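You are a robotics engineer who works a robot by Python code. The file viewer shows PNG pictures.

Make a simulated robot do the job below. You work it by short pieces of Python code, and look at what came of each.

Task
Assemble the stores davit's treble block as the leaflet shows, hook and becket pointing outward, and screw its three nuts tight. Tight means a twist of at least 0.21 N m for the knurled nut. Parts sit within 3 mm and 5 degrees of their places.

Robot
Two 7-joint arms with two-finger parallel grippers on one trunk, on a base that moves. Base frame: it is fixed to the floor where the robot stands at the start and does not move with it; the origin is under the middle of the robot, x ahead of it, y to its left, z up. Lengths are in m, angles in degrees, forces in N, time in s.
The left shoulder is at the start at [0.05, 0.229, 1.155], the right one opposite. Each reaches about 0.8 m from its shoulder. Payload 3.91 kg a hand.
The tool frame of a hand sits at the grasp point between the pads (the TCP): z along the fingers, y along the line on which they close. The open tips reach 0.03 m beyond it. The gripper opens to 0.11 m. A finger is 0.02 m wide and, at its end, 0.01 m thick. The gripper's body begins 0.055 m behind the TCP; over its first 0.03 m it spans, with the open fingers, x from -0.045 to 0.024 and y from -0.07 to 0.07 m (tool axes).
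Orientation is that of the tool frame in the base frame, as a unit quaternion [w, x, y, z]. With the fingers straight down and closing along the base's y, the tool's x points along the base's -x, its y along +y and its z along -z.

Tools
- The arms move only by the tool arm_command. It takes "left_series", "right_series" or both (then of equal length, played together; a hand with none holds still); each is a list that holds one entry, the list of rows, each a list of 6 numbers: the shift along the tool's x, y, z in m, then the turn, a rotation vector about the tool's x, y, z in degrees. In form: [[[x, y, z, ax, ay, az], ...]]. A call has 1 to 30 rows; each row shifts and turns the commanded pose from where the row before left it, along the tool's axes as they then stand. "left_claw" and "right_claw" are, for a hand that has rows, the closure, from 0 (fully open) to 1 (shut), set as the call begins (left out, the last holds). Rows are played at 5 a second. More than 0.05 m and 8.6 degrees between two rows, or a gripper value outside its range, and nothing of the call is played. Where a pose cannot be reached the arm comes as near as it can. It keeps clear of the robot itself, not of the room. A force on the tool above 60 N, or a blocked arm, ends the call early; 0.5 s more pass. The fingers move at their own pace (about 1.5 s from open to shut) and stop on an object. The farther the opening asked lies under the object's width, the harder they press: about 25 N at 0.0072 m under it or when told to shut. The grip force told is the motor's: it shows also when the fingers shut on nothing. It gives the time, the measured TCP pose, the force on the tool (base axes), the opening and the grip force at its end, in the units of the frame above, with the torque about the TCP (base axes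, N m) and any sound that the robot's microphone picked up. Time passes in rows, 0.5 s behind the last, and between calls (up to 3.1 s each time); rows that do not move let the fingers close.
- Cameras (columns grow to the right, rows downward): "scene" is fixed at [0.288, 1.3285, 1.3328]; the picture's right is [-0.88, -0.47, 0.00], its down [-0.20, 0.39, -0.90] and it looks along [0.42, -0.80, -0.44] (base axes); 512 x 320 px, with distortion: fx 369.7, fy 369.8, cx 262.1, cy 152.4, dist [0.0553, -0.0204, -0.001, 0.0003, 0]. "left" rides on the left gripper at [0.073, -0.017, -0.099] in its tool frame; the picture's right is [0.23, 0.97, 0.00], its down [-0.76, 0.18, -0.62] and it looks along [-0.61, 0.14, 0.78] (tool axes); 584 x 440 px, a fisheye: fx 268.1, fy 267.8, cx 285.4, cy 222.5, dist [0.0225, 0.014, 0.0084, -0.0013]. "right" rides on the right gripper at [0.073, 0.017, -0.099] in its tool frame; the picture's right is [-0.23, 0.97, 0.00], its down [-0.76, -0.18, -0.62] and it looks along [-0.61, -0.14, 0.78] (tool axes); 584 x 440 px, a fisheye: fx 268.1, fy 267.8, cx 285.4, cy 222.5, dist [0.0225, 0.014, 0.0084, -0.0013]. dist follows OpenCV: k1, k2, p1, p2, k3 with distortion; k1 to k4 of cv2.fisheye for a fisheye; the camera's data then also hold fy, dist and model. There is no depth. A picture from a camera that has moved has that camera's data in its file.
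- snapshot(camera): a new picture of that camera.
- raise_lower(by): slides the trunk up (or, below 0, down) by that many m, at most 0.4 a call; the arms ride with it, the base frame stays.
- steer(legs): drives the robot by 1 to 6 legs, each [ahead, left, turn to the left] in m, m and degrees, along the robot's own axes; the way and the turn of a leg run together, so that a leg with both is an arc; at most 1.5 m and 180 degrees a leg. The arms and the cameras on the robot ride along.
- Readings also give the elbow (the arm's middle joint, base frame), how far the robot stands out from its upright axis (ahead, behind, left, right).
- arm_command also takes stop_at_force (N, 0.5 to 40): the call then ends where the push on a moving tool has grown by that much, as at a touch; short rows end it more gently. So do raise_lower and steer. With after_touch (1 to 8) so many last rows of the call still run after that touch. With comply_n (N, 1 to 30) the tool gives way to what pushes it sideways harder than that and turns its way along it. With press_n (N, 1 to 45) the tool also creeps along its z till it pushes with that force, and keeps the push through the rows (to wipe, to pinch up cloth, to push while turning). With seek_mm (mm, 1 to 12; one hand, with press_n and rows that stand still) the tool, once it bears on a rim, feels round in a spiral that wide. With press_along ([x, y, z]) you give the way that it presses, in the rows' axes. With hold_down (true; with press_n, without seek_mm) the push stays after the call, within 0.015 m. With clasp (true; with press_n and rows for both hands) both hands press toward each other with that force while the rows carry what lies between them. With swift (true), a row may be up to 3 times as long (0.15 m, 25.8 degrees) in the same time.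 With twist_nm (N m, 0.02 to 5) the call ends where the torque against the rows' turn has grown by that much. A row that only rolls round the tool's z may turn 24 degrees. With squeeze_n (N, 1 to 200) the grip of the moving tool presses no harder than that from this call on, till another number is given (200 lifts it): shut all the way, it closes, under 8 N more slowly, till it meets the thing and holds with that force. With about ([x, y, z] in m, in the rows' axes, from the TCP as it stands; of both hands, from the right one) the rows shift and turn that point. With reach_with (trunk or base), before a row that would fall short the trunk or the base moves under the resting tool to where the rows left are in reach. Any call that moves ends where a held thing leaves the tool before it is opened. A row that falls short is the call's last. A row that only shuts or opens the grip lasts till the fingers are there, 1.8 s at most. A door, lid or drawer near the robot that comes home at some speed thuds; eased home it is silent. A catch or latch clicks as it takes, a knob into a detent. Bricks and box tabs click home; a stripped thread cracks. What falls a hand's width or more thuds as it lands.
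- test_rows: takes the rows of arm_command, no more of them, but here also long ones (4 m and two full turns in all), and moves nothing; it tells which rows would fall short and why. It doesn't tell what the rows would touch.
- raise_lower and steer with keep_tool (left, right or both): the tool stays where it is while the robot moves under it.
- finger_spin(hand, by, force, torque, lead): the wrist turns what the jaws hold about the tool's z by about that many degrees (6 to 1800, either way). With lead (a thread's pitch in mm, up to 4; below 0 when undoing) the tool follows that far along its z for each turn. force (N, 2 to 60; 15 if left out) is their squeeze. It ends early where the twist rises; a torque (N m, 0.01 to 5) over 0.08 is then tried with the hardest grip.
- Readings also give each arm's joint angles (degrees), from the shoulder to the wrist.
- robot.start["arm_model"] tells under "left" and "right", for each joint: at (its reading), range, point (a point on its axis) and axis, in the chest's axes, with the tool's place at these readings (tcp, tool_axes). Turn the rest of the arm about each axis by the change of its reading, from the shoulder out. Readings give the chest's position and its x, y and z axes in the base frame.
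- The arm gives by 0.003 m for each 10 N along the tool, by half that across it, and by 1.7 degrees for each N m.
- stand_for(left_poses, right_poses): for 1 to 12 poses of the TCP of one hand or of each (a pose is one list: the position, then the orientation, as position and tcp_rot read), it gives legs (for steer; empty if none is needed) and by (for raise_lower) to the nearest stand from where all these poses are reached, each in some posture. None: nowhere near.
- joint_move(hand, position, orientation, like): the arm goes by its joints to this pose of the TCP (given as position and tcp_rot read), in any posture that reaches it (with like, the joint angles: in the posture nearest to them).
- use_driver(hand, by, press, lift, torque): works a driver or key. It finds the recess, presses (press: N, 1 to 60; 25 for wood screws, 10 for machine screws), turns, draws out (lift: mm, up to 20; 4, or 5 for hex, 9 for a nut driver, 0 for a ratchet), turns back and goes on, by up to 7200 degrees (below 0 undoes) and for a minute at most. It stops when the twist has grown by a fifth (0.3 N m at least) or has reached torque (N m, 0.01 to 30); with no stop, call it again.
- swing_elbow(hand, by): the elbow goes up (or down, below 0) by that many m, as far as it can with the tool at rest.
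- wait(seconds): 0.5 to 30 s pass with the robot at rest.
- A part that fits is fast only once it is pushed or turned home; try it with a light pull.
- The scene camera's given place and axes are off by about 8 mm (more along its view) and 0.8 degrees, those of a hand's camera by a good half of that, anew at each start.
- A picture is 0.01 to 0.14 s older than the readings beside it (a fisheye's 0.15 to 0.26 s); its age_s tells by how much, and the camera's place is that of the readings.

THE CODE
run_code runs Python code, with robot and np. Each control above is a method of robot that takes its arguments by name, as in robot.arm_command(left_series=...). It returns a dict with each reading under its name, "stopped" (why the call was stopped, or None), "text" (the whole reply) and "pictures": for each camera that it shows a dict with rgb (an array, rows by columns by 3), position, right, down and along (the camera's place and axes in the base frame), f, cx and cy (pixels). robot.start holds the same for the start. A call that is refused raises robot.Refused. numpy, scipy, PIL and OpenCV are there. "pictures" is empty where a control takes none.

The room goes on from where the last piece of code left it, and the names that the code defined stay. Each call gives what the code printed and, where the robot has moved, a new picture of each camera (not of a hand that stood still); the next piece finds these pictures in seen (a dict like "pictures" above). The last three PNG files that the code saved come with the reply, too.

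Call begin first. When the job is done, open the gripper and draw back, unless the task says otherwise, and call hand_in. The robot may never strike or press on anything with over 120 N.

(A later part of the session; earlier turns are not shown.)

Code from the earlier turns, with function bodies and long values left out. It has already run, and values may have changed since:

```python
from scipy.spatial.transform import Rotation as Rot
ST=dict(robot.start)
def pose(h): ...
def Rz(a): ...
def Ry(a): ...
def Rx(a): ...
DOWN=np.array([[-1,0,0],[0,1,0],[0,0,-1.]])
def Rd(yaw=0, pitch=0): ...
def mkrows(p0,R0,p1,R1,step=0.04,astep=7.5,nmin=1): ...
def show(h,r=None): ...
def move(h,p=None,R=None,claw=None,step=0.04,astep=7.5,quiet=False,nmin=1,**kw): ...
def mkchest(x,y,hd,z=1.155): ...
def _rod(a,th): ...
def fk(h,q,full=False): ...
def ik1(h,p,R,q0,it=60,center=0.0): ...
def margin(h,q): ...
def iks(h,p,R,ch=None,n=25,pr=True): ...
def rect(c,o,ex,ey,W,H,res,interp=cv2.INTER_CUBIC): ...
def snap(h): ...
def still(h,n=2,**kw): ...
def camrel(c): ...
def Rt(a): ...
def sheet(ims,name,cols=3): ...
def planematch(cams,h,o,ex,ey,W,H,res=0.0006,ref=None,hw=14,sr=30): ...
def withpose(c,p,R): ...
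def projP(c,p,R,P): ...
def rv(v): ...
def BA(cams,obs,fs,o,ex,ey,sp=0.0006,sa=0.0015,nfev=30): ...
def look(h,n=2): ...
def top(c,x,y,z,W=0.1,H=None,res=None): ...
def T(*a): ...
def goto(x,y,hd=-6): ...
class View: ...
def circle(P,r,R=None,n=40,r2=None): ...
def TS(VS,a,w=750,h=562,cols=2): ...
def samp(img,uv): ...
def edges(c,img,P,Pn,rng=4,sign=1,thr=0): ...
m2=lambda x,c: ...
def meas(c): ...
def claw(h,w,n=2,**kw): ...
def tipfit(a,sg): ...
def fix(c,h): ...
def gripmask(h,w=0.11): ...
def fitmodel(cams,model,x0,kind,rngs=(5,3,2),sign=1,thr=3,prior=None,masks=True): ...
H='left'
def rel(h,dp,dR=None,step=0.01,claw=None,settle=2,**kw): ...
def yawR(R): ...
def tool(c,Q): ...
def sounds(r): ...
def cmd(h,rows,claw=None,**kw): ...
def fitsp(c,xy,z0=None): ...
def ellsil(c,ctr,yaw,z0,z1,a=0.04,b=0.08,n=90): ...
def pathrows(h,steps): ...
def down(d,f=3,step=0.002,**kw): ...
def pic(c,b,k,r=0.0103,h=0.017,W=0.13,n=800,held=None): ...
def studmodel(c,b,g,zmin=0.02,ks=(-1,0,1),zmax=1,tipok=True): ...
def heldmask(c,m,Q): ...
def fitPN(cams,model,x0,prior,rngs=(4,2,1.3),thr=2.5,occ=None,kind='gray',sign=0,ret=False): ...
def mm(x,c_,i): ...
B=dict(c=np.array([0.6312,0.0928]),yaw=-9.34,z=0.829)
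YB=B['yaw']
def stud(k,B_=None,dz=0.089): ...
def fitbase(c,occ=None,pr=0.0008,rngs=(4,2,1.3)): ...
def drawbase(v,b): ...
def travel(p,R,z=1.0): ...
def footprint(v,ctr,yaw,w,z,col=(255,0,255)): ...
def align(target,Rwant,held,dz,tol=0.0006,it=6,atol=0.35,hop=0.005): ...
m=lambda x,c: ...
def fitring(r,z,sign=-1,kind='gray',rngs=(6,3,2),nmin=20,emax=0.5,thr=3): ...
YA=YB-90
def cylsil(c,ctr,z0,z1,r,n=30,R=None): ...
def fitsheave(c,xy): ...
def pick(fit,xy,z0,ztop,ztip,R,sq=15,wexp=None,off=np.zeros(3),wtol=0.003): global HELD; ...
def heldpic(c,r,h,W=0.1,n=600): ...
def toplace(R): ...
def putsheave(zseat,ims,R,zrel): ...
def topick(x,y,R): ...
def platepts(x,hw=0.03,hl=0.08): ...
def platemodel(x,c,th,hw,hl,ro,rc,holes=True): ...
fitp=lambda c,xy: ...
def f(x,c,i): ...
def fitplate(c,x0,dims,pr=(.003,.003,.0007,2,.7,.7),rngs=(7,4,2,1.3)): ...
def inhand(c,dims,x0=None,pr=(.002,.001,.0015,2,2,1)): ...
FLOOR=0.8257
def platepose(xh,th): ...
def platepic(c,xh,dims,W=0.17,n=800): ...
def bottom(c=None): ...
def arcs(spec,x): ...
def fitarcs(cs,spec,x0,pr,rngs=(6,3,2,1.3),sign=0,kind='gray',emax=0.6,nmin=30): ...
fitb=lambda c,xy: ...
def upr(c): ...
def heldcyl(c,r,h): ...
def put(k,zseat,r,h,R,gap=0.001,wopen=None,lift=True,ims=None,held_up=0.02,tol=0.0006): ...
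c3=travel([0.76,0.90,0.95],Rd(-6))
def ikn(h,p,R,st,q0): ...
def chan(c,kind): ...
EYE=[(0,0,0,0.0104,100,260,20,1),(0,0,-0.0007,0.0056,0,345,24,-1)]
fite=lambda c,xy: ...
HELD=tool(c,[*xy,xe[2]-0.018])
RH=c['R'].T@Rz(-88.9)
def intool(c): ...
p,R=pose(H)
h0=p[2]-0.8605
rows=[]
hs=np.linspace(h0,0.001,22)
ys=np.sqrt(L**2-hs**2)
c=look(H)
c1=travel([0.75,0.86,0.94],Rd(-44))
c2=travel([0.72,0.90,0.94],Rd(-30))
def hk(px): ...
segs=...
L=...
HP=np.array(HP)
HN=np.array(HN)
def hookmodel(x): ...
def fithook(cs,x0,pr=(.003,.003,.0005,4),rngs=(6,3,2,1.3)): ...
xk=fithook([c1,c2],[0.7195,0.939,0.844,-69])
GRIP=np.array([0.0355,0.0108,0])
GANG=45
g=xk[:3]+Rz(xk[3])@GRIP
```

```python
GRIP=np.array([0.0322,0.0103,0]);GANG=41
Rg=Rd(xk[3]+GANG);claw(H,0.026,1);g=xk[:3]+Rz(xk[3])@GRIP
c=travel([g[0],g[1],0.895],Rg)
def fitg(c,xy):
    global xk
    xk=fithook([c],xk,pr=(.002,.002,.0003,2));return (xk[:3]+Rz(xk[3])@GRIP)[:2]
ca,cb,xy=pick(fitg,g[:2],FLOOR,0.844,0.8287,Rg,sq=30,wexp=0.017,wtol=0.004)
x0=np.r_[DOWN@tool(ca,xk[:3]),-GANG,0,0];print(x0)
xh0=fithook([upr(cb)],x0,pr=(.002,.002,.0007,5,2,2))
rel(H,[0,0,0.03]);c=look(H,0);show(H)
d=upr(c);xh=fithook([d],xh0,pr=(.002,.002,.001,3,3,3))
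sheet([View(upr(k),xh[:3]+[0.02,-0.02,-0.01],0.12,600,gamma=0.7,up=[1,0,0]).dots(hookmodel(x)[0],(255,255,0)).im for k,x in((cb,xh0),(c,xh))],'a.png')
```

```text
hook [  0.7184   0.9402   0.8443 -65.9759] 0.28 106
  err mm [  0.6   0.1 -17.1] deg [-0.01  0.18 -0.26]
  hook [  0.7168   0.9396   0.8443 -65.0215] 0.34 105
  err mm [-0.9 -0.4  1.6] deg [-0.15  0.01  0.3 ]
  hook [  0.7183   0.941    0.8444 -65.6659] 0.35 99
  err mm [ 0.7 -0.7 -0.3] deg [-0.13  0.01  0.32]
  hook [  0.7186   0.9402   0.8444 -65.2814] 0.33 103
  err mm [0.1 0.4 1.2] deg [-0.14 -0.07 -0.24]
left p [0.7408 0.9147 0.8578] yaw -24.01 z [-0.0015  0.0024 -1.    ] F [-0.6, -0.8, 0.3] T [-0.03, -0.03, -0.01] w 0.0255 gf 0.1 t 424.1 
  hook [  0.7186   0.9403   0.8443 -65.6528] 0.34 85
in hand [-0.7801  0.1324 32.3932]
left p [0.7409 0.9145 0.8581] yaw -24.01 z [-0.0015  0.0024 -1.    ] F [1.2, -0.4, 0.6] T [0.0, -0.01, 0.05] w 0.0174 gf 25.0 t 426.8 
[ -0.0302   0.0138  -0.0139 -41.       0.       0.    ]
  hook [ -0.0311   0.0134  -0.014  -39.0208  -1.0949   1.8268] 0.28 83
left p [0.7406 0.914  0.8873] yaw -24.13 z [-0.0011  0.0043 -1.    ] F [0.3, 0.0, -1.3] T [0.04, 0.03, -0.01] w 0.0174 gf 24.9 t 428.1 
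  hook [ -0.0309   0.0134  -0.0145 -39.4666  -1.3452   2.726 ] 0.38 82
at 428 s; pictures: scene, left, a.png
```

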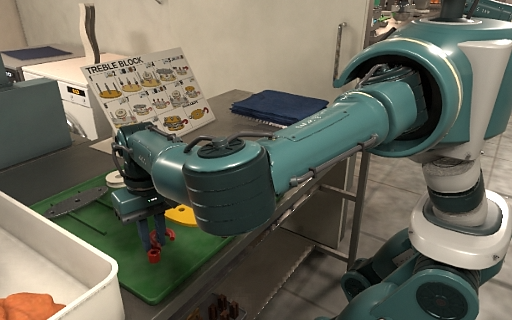

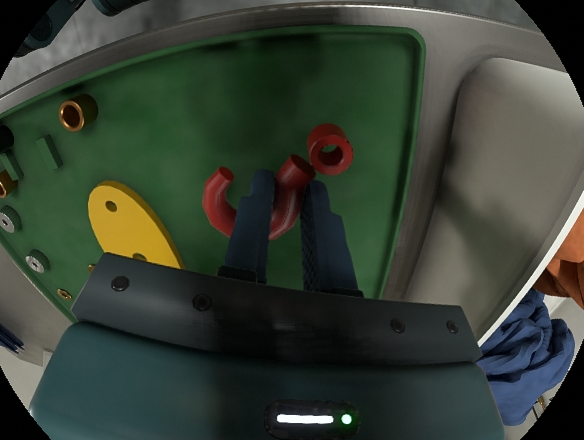

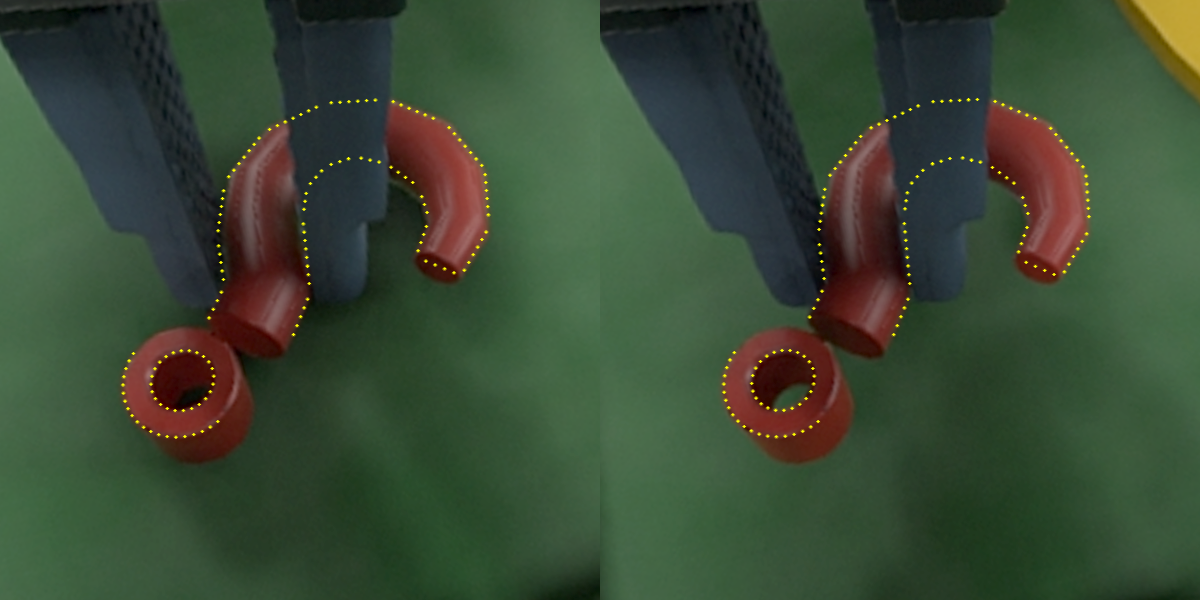

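```python
xh=fithook([d],xh[:4],pr=(.002,.002,.0003,3))
a0=np.degrees(np.arctan2(*(d['position']-xh[:3])[[1,0]]))
xb_=fitarcs([d],[(0,0,0,0.0101,a0-70,a0+70,30,1)],[xh[0],xh[1],xh[2]-0.0176,0],[.002,.002,.0001,.01],sign=1,kind='R',nmin=10)
print('bottom - top',(xb_[:3]-xh[:3])*1e3)
HELD=DOWN.T@np.r_[(xh[:2]+xb_[:2])/2,xh[2]-0.018];print(HELD)
R=Rd(YA-xh[3]);print(YA-xh[3])
move(H,[0.74,0.70,1.0],R,step=0.03);goto(0.27,0.16)
c=travel(stud(-1)+[0,0,0.025]-R@HELD,R)
xh2=fithook([upr(c)],xh,pr=(.002,.002,.0003,3))
EXTRA=[(DOWN.T@Rz(xh[3])@[0.052,0,0],0.032)]
c,t=align(lambda c:stud(-1,fitbase(c,heldcyl(c,0.0104,0.018))),R,HELD,0.005)
sheet([pic(c,fitbase(c,heldcyl(c,0.0104,0.018)),-1,0.0104,0.018,W=0.16)],'a.png')
```

```text
hook [ -0.031    0.0136  -0.0145 -39.3891] 0.35 73
  fit [-0.0319  0.0136 -0.0321 -0.    ] 0.3 28
bottom - top [ -0.8839   0.0329 -17.5983]
[0.0314 0.0136 0.0325]
-59.950884671537
left p [0.741  0.7023 1.0034] yaw -60.00 z [-0.002  -0.0035 -1.    ] F [0.3, 0.1, -2.3] T [0.02, -0.03, -0.01] w 0.0174 gf 24.6 t 430.4 
base [0.2668, 0.1506, -6.3] None
  hook [ -0.0313   0.0139  -0.0144 -37.8531] 0.27 73
  err mm [ -0.9  -0.  -19. ] deg [-0.07  0.31 -0.17]
  err mm [-1.   1.1 -0.2] deg [ 0.05 -0.05  0.4 ]
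  err mm [ 0.3  0.2 -0.1] deg [ 0.06 -0.15 -0.12]
at 440 s; pictures: scene, right, left, a.png
```

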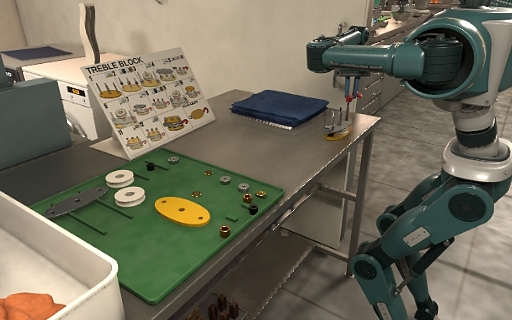

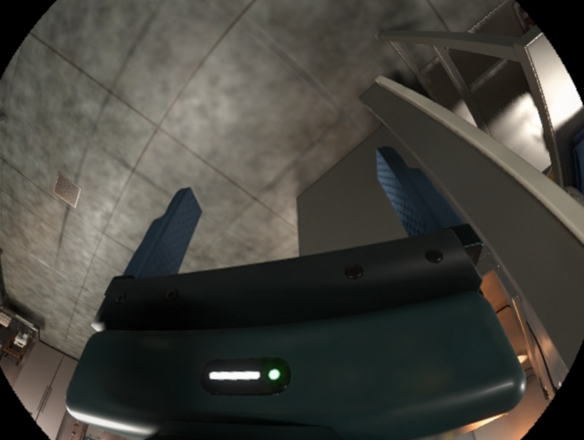

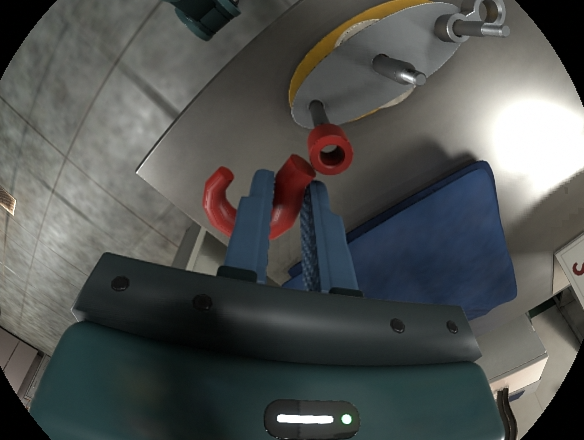

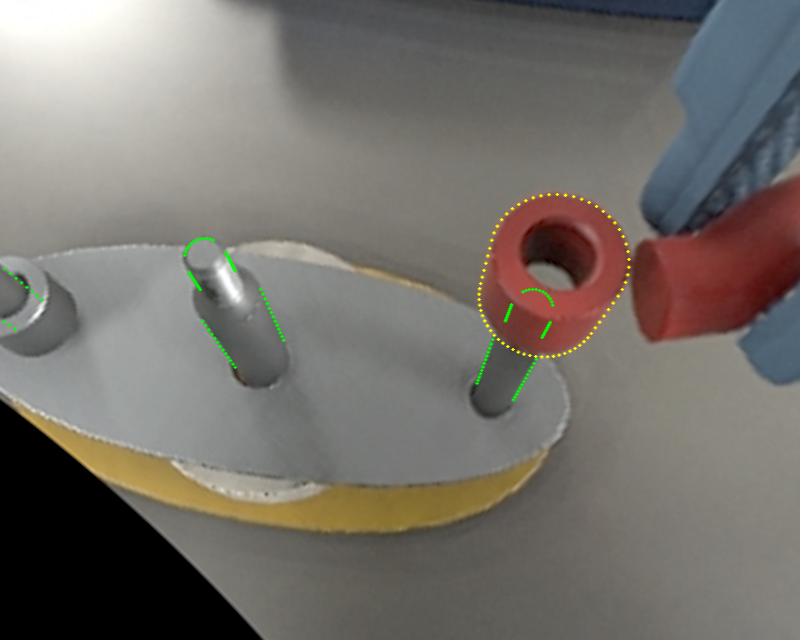

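```python
r=down(0.017,3);assert not r['stopped']
r=down(0.03,4,0.003)
if not r['stopped']: r=down(bottom()[2]-0.8515,4,0.002)
c=look(H);print(bottom(c));b=fitbase(c,heldcyl(c,0.0104,0.018));print(b)
xw=fithook([c],[*bottom(c)[:2],bottom(c)[2]+0.018,YA],pr=(.002,.002,.0003,3));print('hook off axis',xw[3]-YA)
sheet([View(c,stud(-1.2,None,0.03),0.18,800,H=0.13,gamma=0.7).dots(hookmodel(xw)[0],(255,255,0)).im],'a.png')
```

```text
left p [ 0.6248 -0.0015  0.9392] yaw -59.85 z [-0.0037 -0.0025 -1.    ] F [-0.2, -0.3, -1.2] T [0.04, -0.05, 0.01] w 0.0174 gf 25.5 t 442.4 
!! stopped in row 6 (left hand): the force on the tool changed by as much as was asked; the commanded pose now lies on the row's line, as far along as the tool got
left p [ 0.6269 -0.0014  0.928 ] yaw -59.75 z [-0.0035  0.002  -1.    ] F [-0.6, 0.6, -3.6] T [0.03, 0.01, 0.01] w 0.017 gf 24.7 t 444.1 STOP:stopped in row 6 (left hand): the force on the tool changed by as much as was asked; the commanded pose now lies on the row's line, as far along as the tool got
[0.6221 0.0326 0.8943]
{'c': array([0.6316, 0.0925]), 'yaw': np.float64(-9.19), 'z': np.float64(0.8292358636543616), 'e': 0.18, 'n': 75}
  hook [   0.6246    0.0318    0.9122 -101.0903] 0.48 66
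hook off axis -1.7502980543826538
at 445 s; pictures: scene, left, a.png
```

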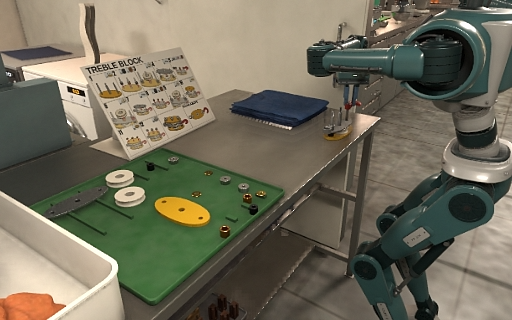

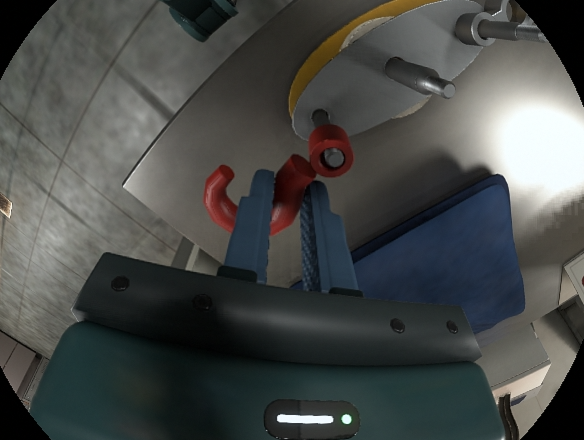

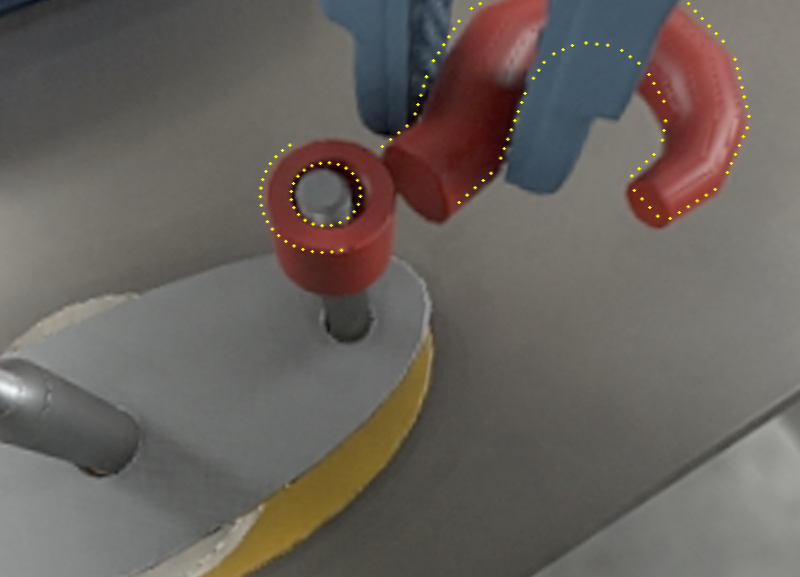

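```python
PIV=np.array([0,0,-0.0235])
def hookpose(x,xh):
    "x: pitch about closing axis, roll about shank, yaw, shift xyz -> eye top centre and axes in the upright frame"
    dR=Ry(x[0])@Rx(x[1])@Rz(x[2]);return PIV+dR@(xh[:3]-PIV)+x[3:6],dR@Rz(xh[3])
def hookfull(x,xh,d):
    o,R=hookpose(x,xh);cp=R.T@(d['position']-o);a0=np.degrees(np.arctan2(cp[1],cp[0]))
    P,N=arcs([(0,0,0,0.0104,a0+100,a0+215,16,1),(0,0,-0.0007,0.0056,0,345,24,-1),(0,0,-0.0177,0.0101,a0-70,a0+70,20,1)],[0,0,0,0])
    P=np.vstack([P,HP]);N=np.vstack([N,HN]);return P@R.T+o,N@R.T
def fithookin(c,x0,pr=(6,2,2,.0007,.0003,.001)):
    d=upr(c);x,e,n=fitPN([d],lambda x,c_,i:hookfull(x,xh,d),x0,pr,rngs=(6,3,2,1.3),sign=1,kind='red');print('  hook',x,e,n)
    return x,View(d,xh[:3]+[0.02,-0.02,-0.01],0.11,600,gamma=0.7,up=[1,0,0]).dots(hookfull(x,xh,d)[0],(255,255,0)).im
xa,ia=fithookin(cb,np.zeros(6));xt,it_=fithookin(c,[7,0,0,0,0,0]);sheet([ia,it_],'a.png')
o,Rk=hookpose(xt,xh);W=c['R']@DOWN.T;print('top',c['P']+W@o,'bottom',c['P']+W@(o-0.018*Rk[:,2]),'stud',stud(-1,b))
```

```text
hook [-1.3286 -0.3528  0.5854 -0.0003  0.0002  0.0012] 0.29 89
  hook [ 3.4871 -0.7172 -0.2205 -0.0005  0.0002  0.0005] 0.35 100
top [0.6229 0.0322 0.9144] bottom [0.6221 0.0331 0.8965] stud [0.622  0.0332 0.9182]
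at 445 s; pictures: a.png
```

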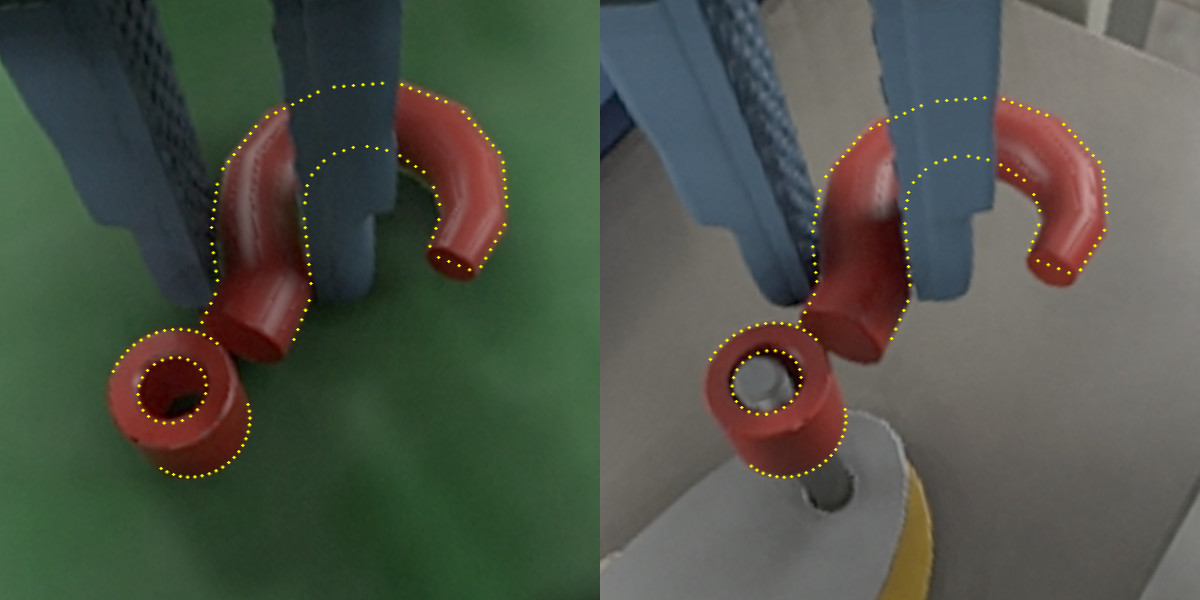

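```python
def hookstate(c,x0):
    x,im=fithookin(c,x0,pr=(4,1,1.5,.0005,.0003,.0007));o,Rk=hookpose(x,xh);W=c['R']@DOWN.T
    mid=c['P']+W@(o-0.009*Rk[:,2]);Rw=W@Rk;return x,mid,Rw,im
def levelhook(c,x0,dz=0.0):
    x,mid,Rw,im=hookstate(c,x0);s=stud(-1,fitbase(c,heldcyl(c,0.0104,0.018)))
    dR=Rz(YA)@Rw.T;tgt=np.r_[s[:2],mid[2]+dz];pn=tgt+dR@(c['P']-mid)
    print('  turn',np.degrees(Rot.from_matrix(dR).as_rotvec()).round(1),'offset mm',((tgt-mid)*1e3).round(1),'mid z',mid[2])
    return x,pn-c['P'],dR
xt,dp,dR=levelhook(c,xt,0.0005)
p,R=pose(H);r=cmd(H,mkrows(p,R,p+dp,dR@R,0.001,0.7)+[[0]*6]*3);show(H);print(ST['left_mean force'])
c=look(H,0);xt,dp,dR=levelhook(c,xt)
r=down(0.012,3,0.0015);c=look(H);print(ST['left_mean force']);xt,mid,Rw,im=hookstate(c,xt);print(mid,Rw[:,2]);sheet([im],'a.png')
```

```text
hook [ 3.5897 -0.7881 -0.154  -0.0005  0.0003  0.0005] 0.29 98
  turn [-3.  -2.7 -0.1] offset mm [-0.4  0.5  0.5] mid z 0.9055154128841694
left p [ 0.6231 -0.0006  0.9293] yaw -59.88 z [ 0.0437 -0.0483 -0.9979] F [1.2, 2.1, -2.6] T [0.06, -0.05, -0.07] w 0.017 gf 25.3 t 446.5 
[1.94, 1.42, -2.15]
  hook [ 3.3788 -0.3101 -0.183  -0.0005  0.0002  0.0006] 0.27 94
  turn [0.1 0.5 0.1] offset mm [0.8 0.5 0. ] mid z 0.9059884108908298
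left p [ 0.6247 -0.0004  0.9168] yaw -59.73 z [ 0.041  -0.0489 -0.998 ] F [-0.1, 1.5, -0.9] T [0.06, 0.01, 0.02] w 0.017 gf 24.8 t 448.6 
[-0.11, 0.45, -2.26]
  hook [ 7.5344  0.0926 -0.1965 -0.0008  0.0002  0.0005] 0.32 81
[0.6211 0.0328 0.8953] [ 0.0233 -0.064   0.9977]
at 449 s; pictures: scene, left, a.png
```

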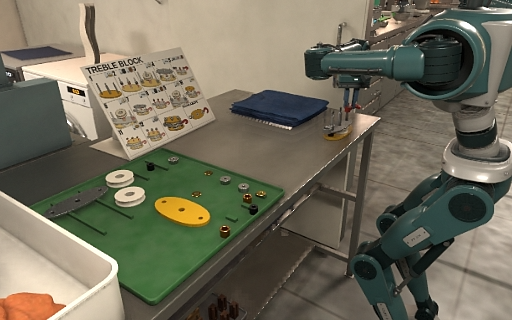

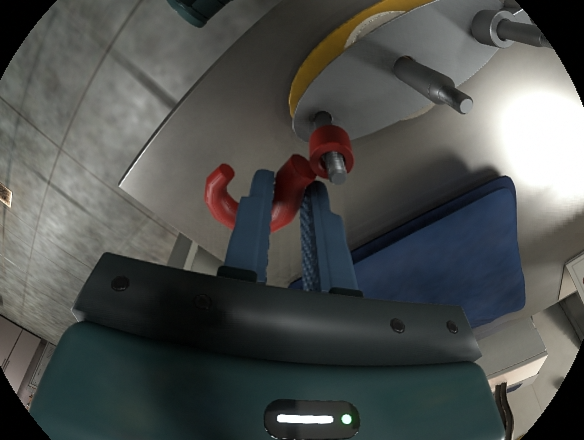

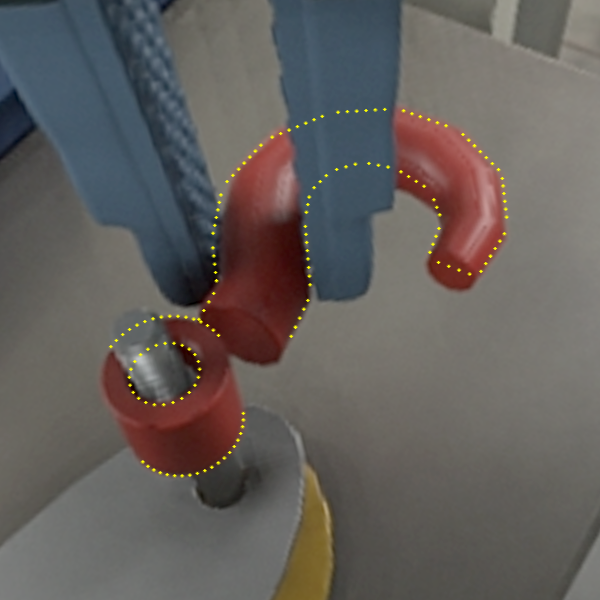

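```python
for i in range(5):
    xt,dp,dR=levelhook(c,xt,0.0003);p,R=pose(H)
    if np.degrees(np.linalg.norm(Rot.from_matrix(dR).as_rotvec()))>1.2 or np.hypot(*dp[:2])>0.0008:
        r=cmd(H,mkrows(p,R,p+dp,dR@R,0.001,0.7)+[[0]*6]*3);print('F',ST['left_mean force'])
    c=look(H,0);xt,mid,Rw,im=hookstate(c,xt);d_=mid[2]-0.009-0.8522
    if d_<0.001: break
    r=down(min(0.012,d_),3,0.0015);c=look(H);print('F',ST['left_mean force'])
    if r['stopped'] or abs(xt[0])>16: break
xt,mid,Rw,im=hookstate(c,xt);print(mid,Rw[:,2],np.degrees(np.arctan2(Rw[1,0],Rw[0,0]))-YA);sheet([im],'a.png')
```

```text
hook [ 7.8584  0.1851 -0.1297 -0.0009  0.0002  0.0005] 0.29 81
  turn [-4.  -1.4 -0.1] offset mm [ 0.5 -0.3  0.3] mid z 0.8955423473534028
F [-0.41, 1.2, -2.23]
  hook [ 6.9428  0.212  -0.5148 -0.0008  0.0001  0.0004] 0.3 82
!! stopped in row 6 (left hand): the force on the tool changed by as much as was asked; the commanded pose now lies on the row's line, as far along as the tool got
left p [0.6238 0.0023 0.9131] yaw -59.76 z [ 0.07   -0.1185 -0.9905] F [-0.7, 1.1, -0.7] T [0.06, -0.01, 0.03] w 0.017 gf 24.5 t 452.9 STOP:stopped in row 6 (left hand): the force on the tool changed by as much as was asked; the commanded pose now lies on the row's line, as far along as the tool got
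F [0.06, 0.53, -1.79]
  hook [ 7.9836  0.3994 -0.0995 -0.0009  0.0001  0.0006] 0.35 80
[0.6216 0.0345 0.8905] [-0.0086 -0.0077  0.9999] 0.0997505367871554
at 453 s; pictures: scene, left, a.png
```

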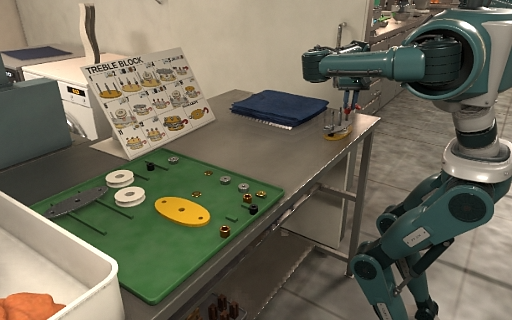

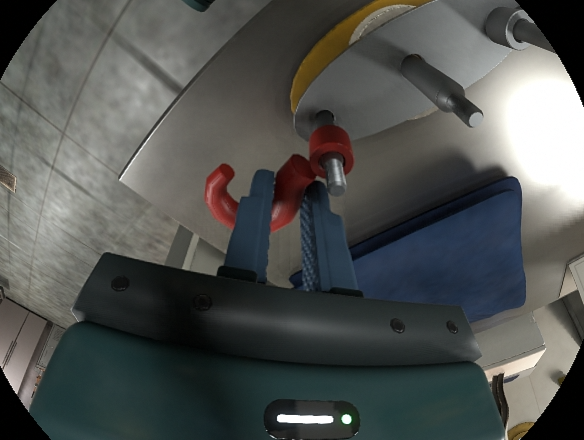

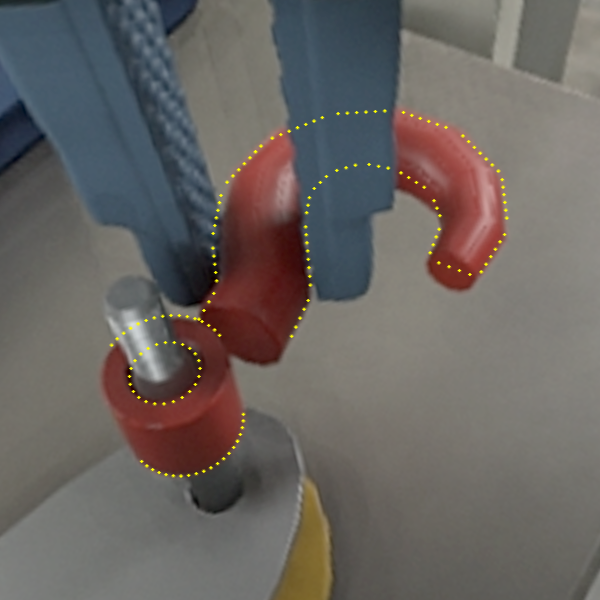

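```python
for i in range(6):
    xt,dp,dR=levelhook(c,xt,0.0);p,R=pose(H)
    if np.degrees(np.linalg.norm(Rot.from_matrix(dR).as_rotvec()))>1.5 or np.hypot(*dp[:2])>0.0007:
        r=cmd(H,mkrows(p,R,p+dp,dR@R,0.001,0.7)+[[0]*6]*3);print('F',ST['left_mean force'])
        c=look(H,0)
    xt,mid,Rw,im=hookstate(c,xt);d_=mid[2]-0.009-0.8522
    if d_<0.001: break
    r=down(min(0.009,d_),5,0.0015);c=look(H);print('F',ST['left_mean force'])
    if r['stopped'] or abs(xt[0])>16: break
xt,mid,Rw,im=hookstate(c,xt);print(mid,Rw[:,2],np.degrees(np.arctan2(Rw[1,0],Rw[0,0]))-YA,fitbase(c,heldcyl(c,0.0104,0.018)));sheet([im],'a.png')
```

```text
hook [ 7.7781  0.4186 -0.1696 -0.0009  0.0001  0.0006] 0.36 82
  turn [-0.3  0.6 -0. ] offset mm [-0.5 -0.6  0. ] mid z 0.890431336703218
  hook [ 7.8118  0.4199 -0.203  -0.0009  0.0001  0.0007] 0.33 82
left p [0.6228 0.0018 0.9053] yaw -59.76 z [ 0.07   -0.1185 -0.9905] F [-0.5, -0.1, -1.7] T [0.05, 0.0, 0.0] w 0.017 gf 25.1 t 455.1 
F [0.04, 0.0, -1.69]
  hook [ 8.4772  0.5148  0.1776 -0.001   0.0001  0.0009] 0.25 73
  turn [-0.8  0.3 -0.4] offset mm [ 0.7 -0.3  0. ] mid z 0.8822902704980512
  hook [ 8.5434  0.5817  0.2187 -0.001   0.0001  0.001 ] 0.19 72
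left p [0.6234 0.0015 0.8951] yaw -59.58 z [ 0.0724 -0.1104 -0.9912] F [-1.8, 2.0, -1.2] T [0.12, 0.05, 0.03] w 0.017 gf 24.4 t 457.2 
F [-0.97, 2.6, -0.66]
  hook [ 8.6314  0.6684  0.283  -0.0011  0.0001  0.0012] 0.27 72
  turn [-1.4  0.3 -0.6] offset mm [ 0.6 -0.4  0. ] mid z 0.8728908272705906
F [-1.61, 2.32, -0.67]
  hook [ 8.5615  0.6915  0.2089 -0.0011  0.0001  0.0012] 0.23 75
left p [0.6238 0.0017 0.8875] yaw -60.48 z [ 0.0654 -0.1373 -0.9884] F [-0.3, 1.0, -1.3] T [0.1, -0.02, 0.02] w 0.017 gf 24.2 t 460.5 
F [-1.05, 2.4, -0.78]
  hook [ 8.519   1.0913  0.0665 -0.001  -0.      0.0012] 0.3 75
  turn [0.  0.5 0.5] offset mm [-1.  -0.6  0. ] mid z 0.8642513780928844
F [1.3, 4.28, -1.58]
  hook [ 8.4963  1.2047  0.0819 -0.0011 -0.      0.0012] 0.31 74
!! stopped in row 2 (left hand): the force on the tool changed by as much as was asked; the commanded pose now lies on the row's line, as far along as the tool got
left p [0.6245 0.0017 0.8867] yaw -60.10 z [ 0.057  -0.1365 -0.989 ] F [-0.5, 3.7, -2.5] T [0.12, -0.03, -0.04] w 0.017 gf 25.0 t 463.2 STOP:stopped in row 2 (left hand): the force on the tool changed by as much as was asked; the commanded pose now lies on the row's line, as far along as the tool got
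F [-0.29, 3.35, -2.02]
  hook [ 8.8804  1.499   0.1959 -0.0011 -0.0001  0.0013] 0.3 74
[0.6213 0.0331 0.8641] [-0.0033 -0.0101  0.9999] 0.013546479620814011 {'c': array([0.6311, 0.0918]), 'yaw': np.float64(-9.34), 'z': np.float64(0.8292611033621878), 'e': 0.08, 'n': 48}
at 464 s; pictures: scene, left, a.png
```

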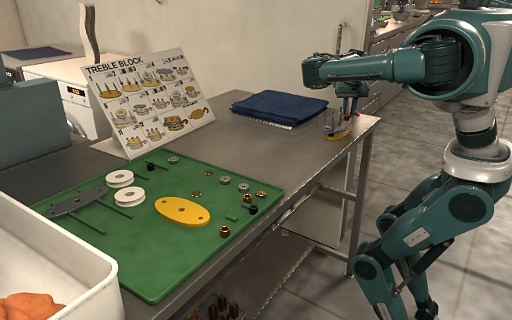

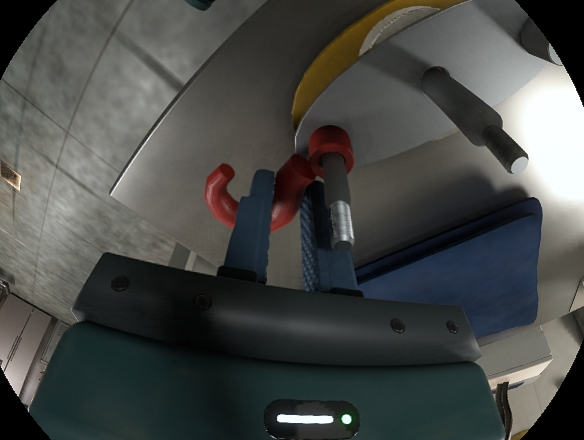

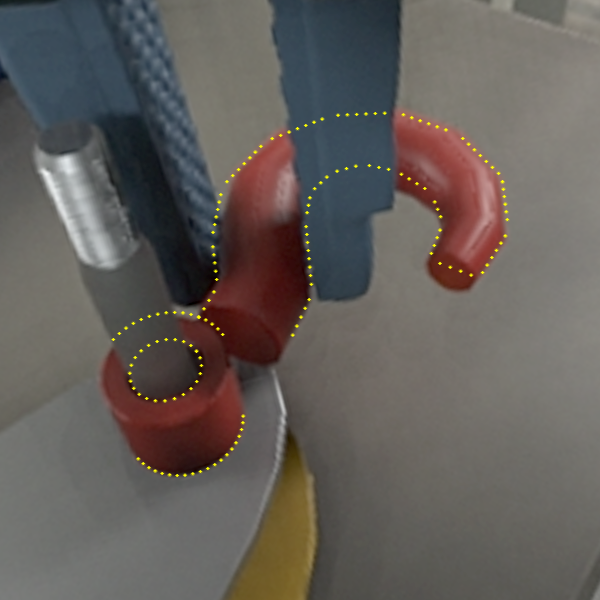

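```python
rel(H,[0,0.0006,0]);r=down(0.004,6,0.001);c=look(H);print('F',ST['left_mean force']);xt,mid,Rw,im=hookstate(c,xt);print(mid,Rw[:,2],np.degrees(np.arctan2(Rw[1,0],Rw[0,0]))-YA)
EXTRA=[]
claw(H,0.025,6);rel(H,[0,0,0.03],step=0.005);rel(H,[0,0,0.07]);claw(H,0.11,1)
c1=travel([0.69,0.06,0.99],Rd(YB));c2=travel([0.575,0.085,0.975],Rd(YB,28))
ZMIN=0.043;b=fitbase(c1);print(b,fitbase(c2))
xw=fithook([c1,c2],[*stud(-1)[:2],0.870,YA,0,0],pr=(.001,.001,.002,3,3,2));print('hook off axis',xw[3]-YA)
sheet([View(c,stud(-0.4,None,0.03),0.27,1100,H=0.12,gamma=0.7).dots(hookmodel(xw)[0],(255,255,0)).im for c in(c1,c2)],'a.png',1)
```

```text
!! stopped in row 4 (left hand): the force on the tool changed by as much as was asked; the commanded pose now lies on the row's line, as far along as the tool got
left p [0.6244 0.0016 0.8865] yaw -60.14 z [ 0.0597 -0.1359 -0.9889] F [-0.2, 0.6, -0.2] T [0.07, -0.02, 0.01] w 0.017 gf 24.5 t 465.7 STOP:stopped in row 4 (left hand): the force on the tool changed by as much as was asked; the commanded pose now lies on the row's line, as far along as the tool got
F [0.66, 1.49, 0.64]
  hook [ 8.9049  1.5165 -0.0065 -0.0011 -0.0001  0.0012] 0.33 73
[0.6212 0.033  0.864 ] [-0.0032 -0.0067  1.    ] -0.1137892826430118
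{'c': array([0.6309, 0.0916]), 'yaw': np.float64(-9.02), 'z': np.float64(0.8292048545888044), 'e': 0.35, 'n': 101} {'c': array([0.6317, 0.0909]), 'yaw': np.float64(-9.1), 'z': np.float64(0.8296809870511166), 'e': 0.31, 'n': 124}
  hook [  0.6222   0.0325   0.8726 -99.9173   0.8835   0.276 ] 0.56 218
hook off axis -0.5772641004715808
at 479 s; pictures: scene, left, a.png
```

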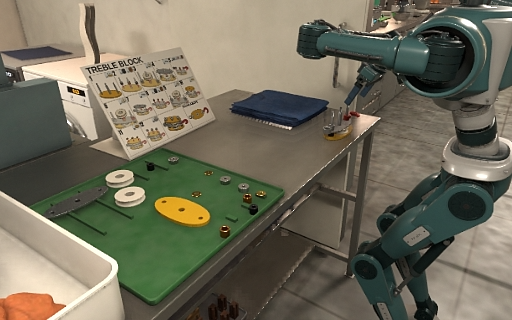

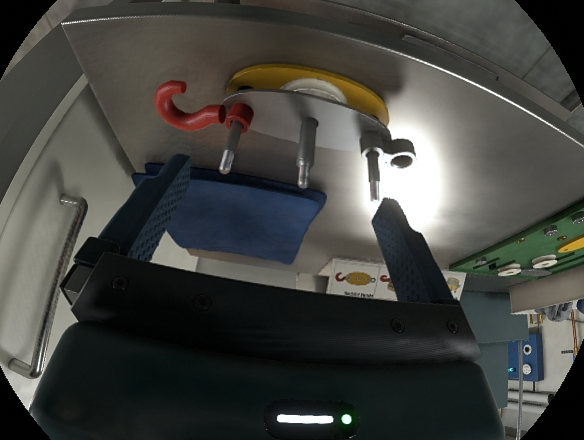

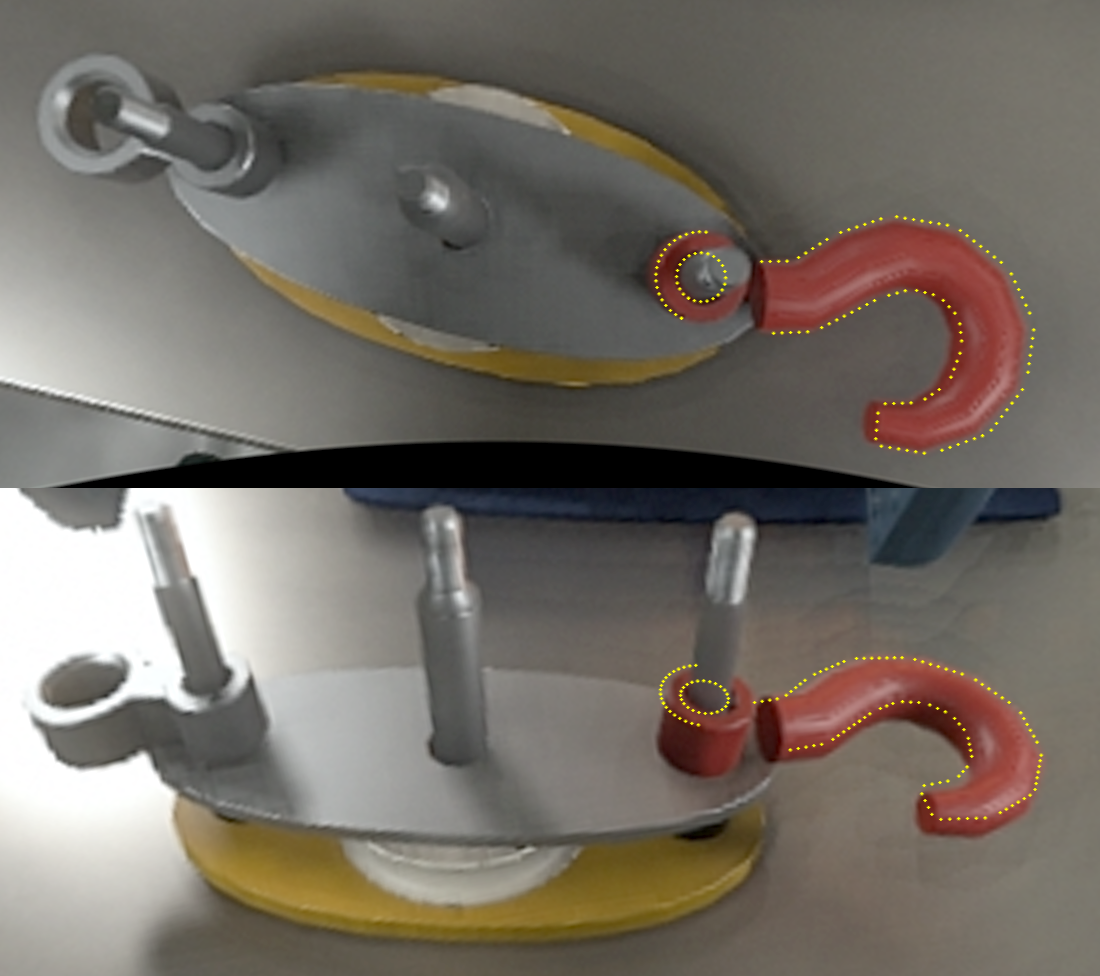

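```python
B['c']=np.array([0.6311,0.0916]);B['yaw']=-9.15;YB=B['yaw'];YA=YB-90
topick(0.28,0.36,Rd(YB));claw(H,0.036,1)
fitbush=fitring(0.0075,0.8428)
c=travel([0.665,0.788,0.897],Rd(YB));xy=fitbush(c,[0.6645,0.7878]);print(xy);ims=[footprint(View(c,[*xy,0.835],0.1,480,gamma=0.7).circ([*xy,0.8428],0.0075),xy,YB,0.036,0.83).im]
ca,cb,xy=pick(fitbush,xy,FLOOR,0.844,0.831,Rd(YB),wexp=0.0215)
rel(H,[0,0,0.04]);toplace(Rd(YB))
try: c=put(0,0.8525,0.011,0.0175,Rd(YB),gap=0.0005,wopen=0.034,ims=ims)
finally: sheet(ims,'a.png')
```

```text
base [0.2835, 0.3578, -5.8] None
[0.6639 0.7867]
  err mm [ -0.8  -2.3 -19.3] deg [0.02 0.06 0.07]
  err mm [-1.6  0.5  0.2] deg [0.05 0.08 0.02]
  err mm [-0.4 -0.4 -0.3] deg [ 0.05  0.1  -0.  ]
left p [0.6647 0.7872 0.8587] yaw -9.18 z [ 0.  0. -1.] F [-0.2, -0.7, -0.4] T [-0.01, 0.0, 0.04] w 0.0358 gf 0.1 t 494.3 
in hand [ 0.9402  0.0741 32.6503]
left p [0.6647 0.7871 0.8587] yaw -9.18 z [ 0.  0. -1.] F [0.9, 0.2, 0.9] T [0.0, 0.03, 0.03] w 0.0207 gf 14.6 t 497.6 
base [0.2791, 0.2176, -6.1] None
  err mm [ -1.    0.8 -15.3] deg [-0.22  0.06  0.03]
  err mm [-0.9  0.2  0.2] deg [-0.25  0.09  0.02]
  err mm [-0.5  0.5 -0.2] deg [-0.25  0.08  0.03]
  err mm [1.6 0.4 0.1] deg [-0.24  0.08  0.06]
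  err mm [-0.  -0.6 -0.5] deg [-0.28  0.1   0.05]
left p [0.6333 0.0928 0.9393] yaw -9.17 z [ 0.0025  0.0058 -1.    ] F [-0.3, -0.7, 0.3] T [0.02, -0.02, -0.02] w 0.0207 gf 14.2 t 514.6 
!! stopped in row 5 (left hand): the force on the tool changed by as much as was asked; the commanded pose now lies on the row's line, as far along as the tool got
left p [0.6323 0.0917 0.9319] yaw -9.29 z [-0.006   0.0005 -1.    ] F [-1.8, -0.9, -1.5] T [-0.04, 0.07, -0.01] w 0.0207 gf 13.7 t 516.1 STOP:stopped in row 5 (left hand): the force on the tool changed by as much as was asked; the commanded pose now lies on the row's line, as far along as the tool got
over seat mm 46.53467874612793
Traceback (most recent call last):
  File "code75", line 8, in <module>
    try: c=put(0,0.8525,0.011,0.0175,Rd(YB),gap=0.0005,wopen=0.034,ims=ims)
           ~~~^^^^^^^^^^^^^^^^^^^^^^^^^^^^^^^^^^^^^^^^^^^^^^^^^^^^^^^^^^^^^
  File "code56", line 19, in put
    c=look(H);d=bottom(c)[2]-zseat;print('over seat mm',d*1e3);assert d<gap+0.003
                                                                      ^^^^^^^^^^^
AssertionError
at 517 s; pictures: scene, right, left, a.png
```

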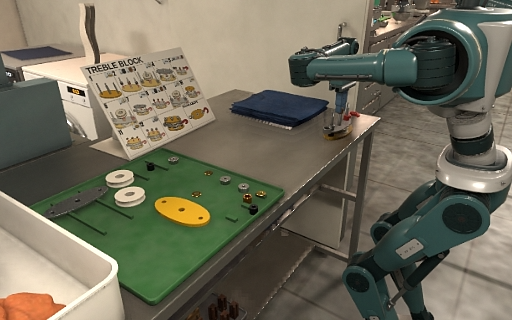

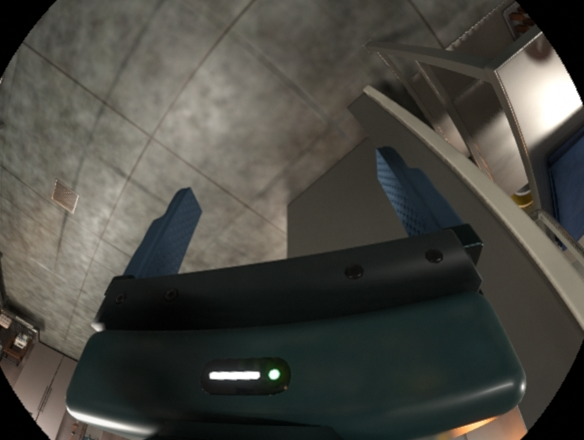

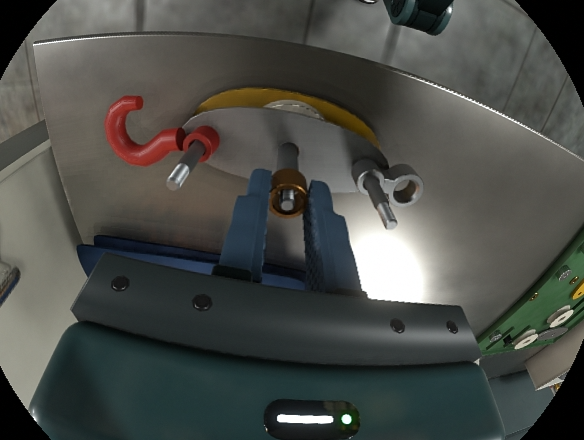

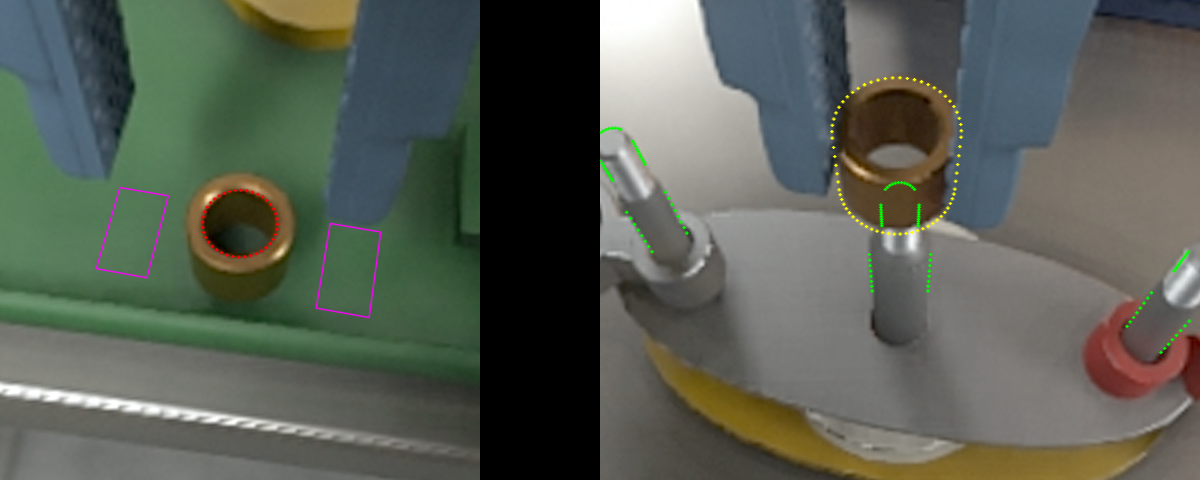

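```python
def slide(k,zseat,r,h,gap=0.0005,tries=4,f=4):
    n=0
    while True:
        d=bottom()[2]-zseat-gap
        if d<0.001: break
        rr=down(min(d,0.04),f,0.003)
        if not rr['stopped']:
            if d<=0.04: break
            continue
        c=look(H);d=bottom(c)[2]-zseat
        if d<gap+0.003: break
        n+=1;assert n<=tries,'stuck'
        e=stud(k,fitbase(c,heldcyl(c,r,h)))-bottom(c);F=np.array(ST[H+'_mean force']);print('  recentre',e[:2]*1e3,F)
        rel(H,[e[0]*0.8+np.clip(F[0],-3,3)*0.0001,e[1]*0.8+np.clip(F[1],-3,3)*0.0001,0.002])
    c=look(H);d=bottom(c)[2]-zseat;print('over seat mm',d*1e3);assert d<gap+0.003
    return c
def release(k,wopen,ims,z=0.975):
    claw(H,wopen,6);rel(H,[0,0,z-pose(H)[0][2]],step=0.015);c=look(H,0);b=fitbase(c);print(b);ims.append(pic(c,b,k,r=0,n=600));return c
def put(k,zseat,r,h,R,gap=0.0005,wopen=None,lift=True,ims=None,held_up=0.02,tol=0.0006):
    s=stud(k);travel(s+[0,0,held_up]-R@HELD,R)
    c,t=align(lambda c:stud(k,fitbase(c,heldcyl(c,r,h))),R,HELD,0.005,tol=tol,atol=0.45)
    ims.append(pic(c,fitbase(c,heldcyl(c,r,h)),k,r,h,n=600))
    assert np.hypot(*(t-c['P']-c['R']@HELD)[:2])<0.001
    rr=down(min(0.015,0.923-zseat-gap));assert not rr['stopped'],rr['stopped']
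    c=slide(k,zseat,r,h,gap)
    return release(k,wopen,ims) if lift else c
c=look(H);e=stud(0,fitbase(c,heldcyl(c,0.011,0.0175)))-bottom(c);print(e,ST['left_mean force'])
rel(H,[e[0],e[1],0.002]);ims=[]
c=slide(0,0.8525,0.011,0.0175);c=release(0,0.034,ims);sheet(ims,'a.png')
```

```text
[0.0006 0.0002 0.0194] [-2.06, -1.49, -0.44]
!! stopped in row 11 (left hand): the force on the tool changed by as much as was asked; the commanded pose now lies on the row's line, as far along as the tool got
left p [0.6322 0.0932 0.9057] yaw -9.29 z [-0.0081 -0.0013 -1.    ] F [-2.2, -1.6, -1.0] T [-0.01, 0.06, 0.02] w 0.0207 gf 13.7 t 520.6 STOP:stopped in row 11 (left hand): the force on the tool changed by as much as was asked; the commanded pose now lies on the row's line, as far along as the tool got
  recentre [ 0.8967 -0.4014] [-2.75 -3.11 -0.99]
!! stopped in row 8 (left hand): the force on the tool changed by as much as was asked; the commanded pose now lies on the row's line, as far along as the tool got
left p [0.6318 0.0926 0.8902] yaw -8.95 z [-0.0061 -0.0015 -1.    ] F [-2.6, -1.2, -0.7] T [-0.03, 0.01, -0.01] w 0.0207 gf 14.0 t 524.0 STOP:stopped in row 8 (left hand): the force on the tool changed by as much as was asked; the commanded pose now lies on the row's line, as far along as the tool got
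  recentre [ 0.8435 -0.2022] [-2.39 -1.23 -0.6 ]
left p [0.6329 0.0903 0.8882] yaw -9.06 z [-0.006   0.0005 -1.    ] F [-5.3, 1.0, 1.0] T [0.0, 0.12, -0.03] w 0.0207 gf 13.9 t 525.9 
over seat mm 3.416828306652464
{'c': array([0.6316, 0.0922]), 'yaw': np.float64(-8.98), 'z': np.float64(0.8297380991024782), 'e': 0.22, 'n': 119}
at 530 s; pictures: scene, left, a.png
```

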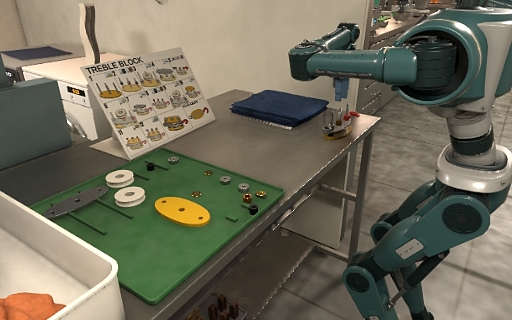

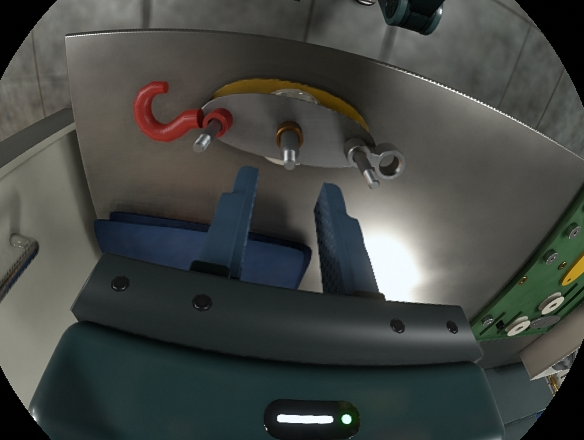

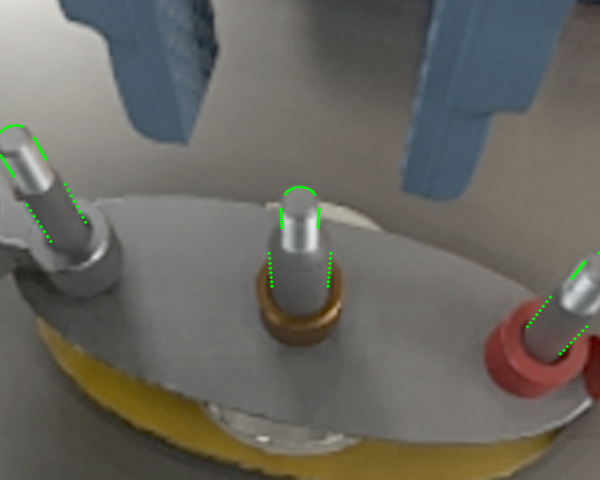

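```python
def slide(k,zseat,r,h,gap=0.0005,tries=5,f=4):
    n=0
    while True:
        d=bottom()[2]-zseat-gap
        if d<0.001: break
        rr=down(min(d,0.04),f,0.003)
        if not rr['stopped']:
            if d<=0.04: break
            continue
        c=look(H,3);d=bottom(c)[2]-zseat
        if d<gap+0.002: break
        n+=1;assert n<=tries,'stuck'
        e=stud(k,fitbase(c,heldcyl(c,r,h)))-bottom(c);F=np.array(ST[H+'_mean force'])[:2];print('  recentre: seen',e[:2]*1e3,'force',F)
        m=F/np.linalg.norm(F)*(0.0006+0.00015*np.linalg.norm(F)) if np.linalg.norm(F)>1.0 else e[:2]*0.8
        rel(H,[m[0],m[1],0.002])
    c=look(H);d=bottom(c)[2]-zseat;print('over seat mm',d*1e3);assert d<gap+0.003
    return c
def fitsheave(c,xy):
    x,e,n=fitmodel([c],lambda y,c:[cylsil(c,y,0.8256,0.8418,0.0348,40)],xy,'gray',rngs=(7,3,2),sign=1,thr=6)
    assert n>35 and e<0.6,(x,e,n)
    return x
claw(H,0.082,1);topick(0.38,0.54,Rd(YA))
c=travel([0.949,0.780,0.897],Rd(YA));xy=fitsheave(c,[0.949,0.7805]);print(xy)
sheet([footprint(View(c,[*xy,0.835],0.15,500,gamma=0.7).dots(cylsil(c,xy,0.8256,0.8418,0.0348)),xy,YA,0.082,0.826).im],'a.png')
```

```text
base [0.3771, 0.5478, -5.9] None
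[0.9488 0.7784]
at 542 s; pictures: scene, right, left, a.png
```

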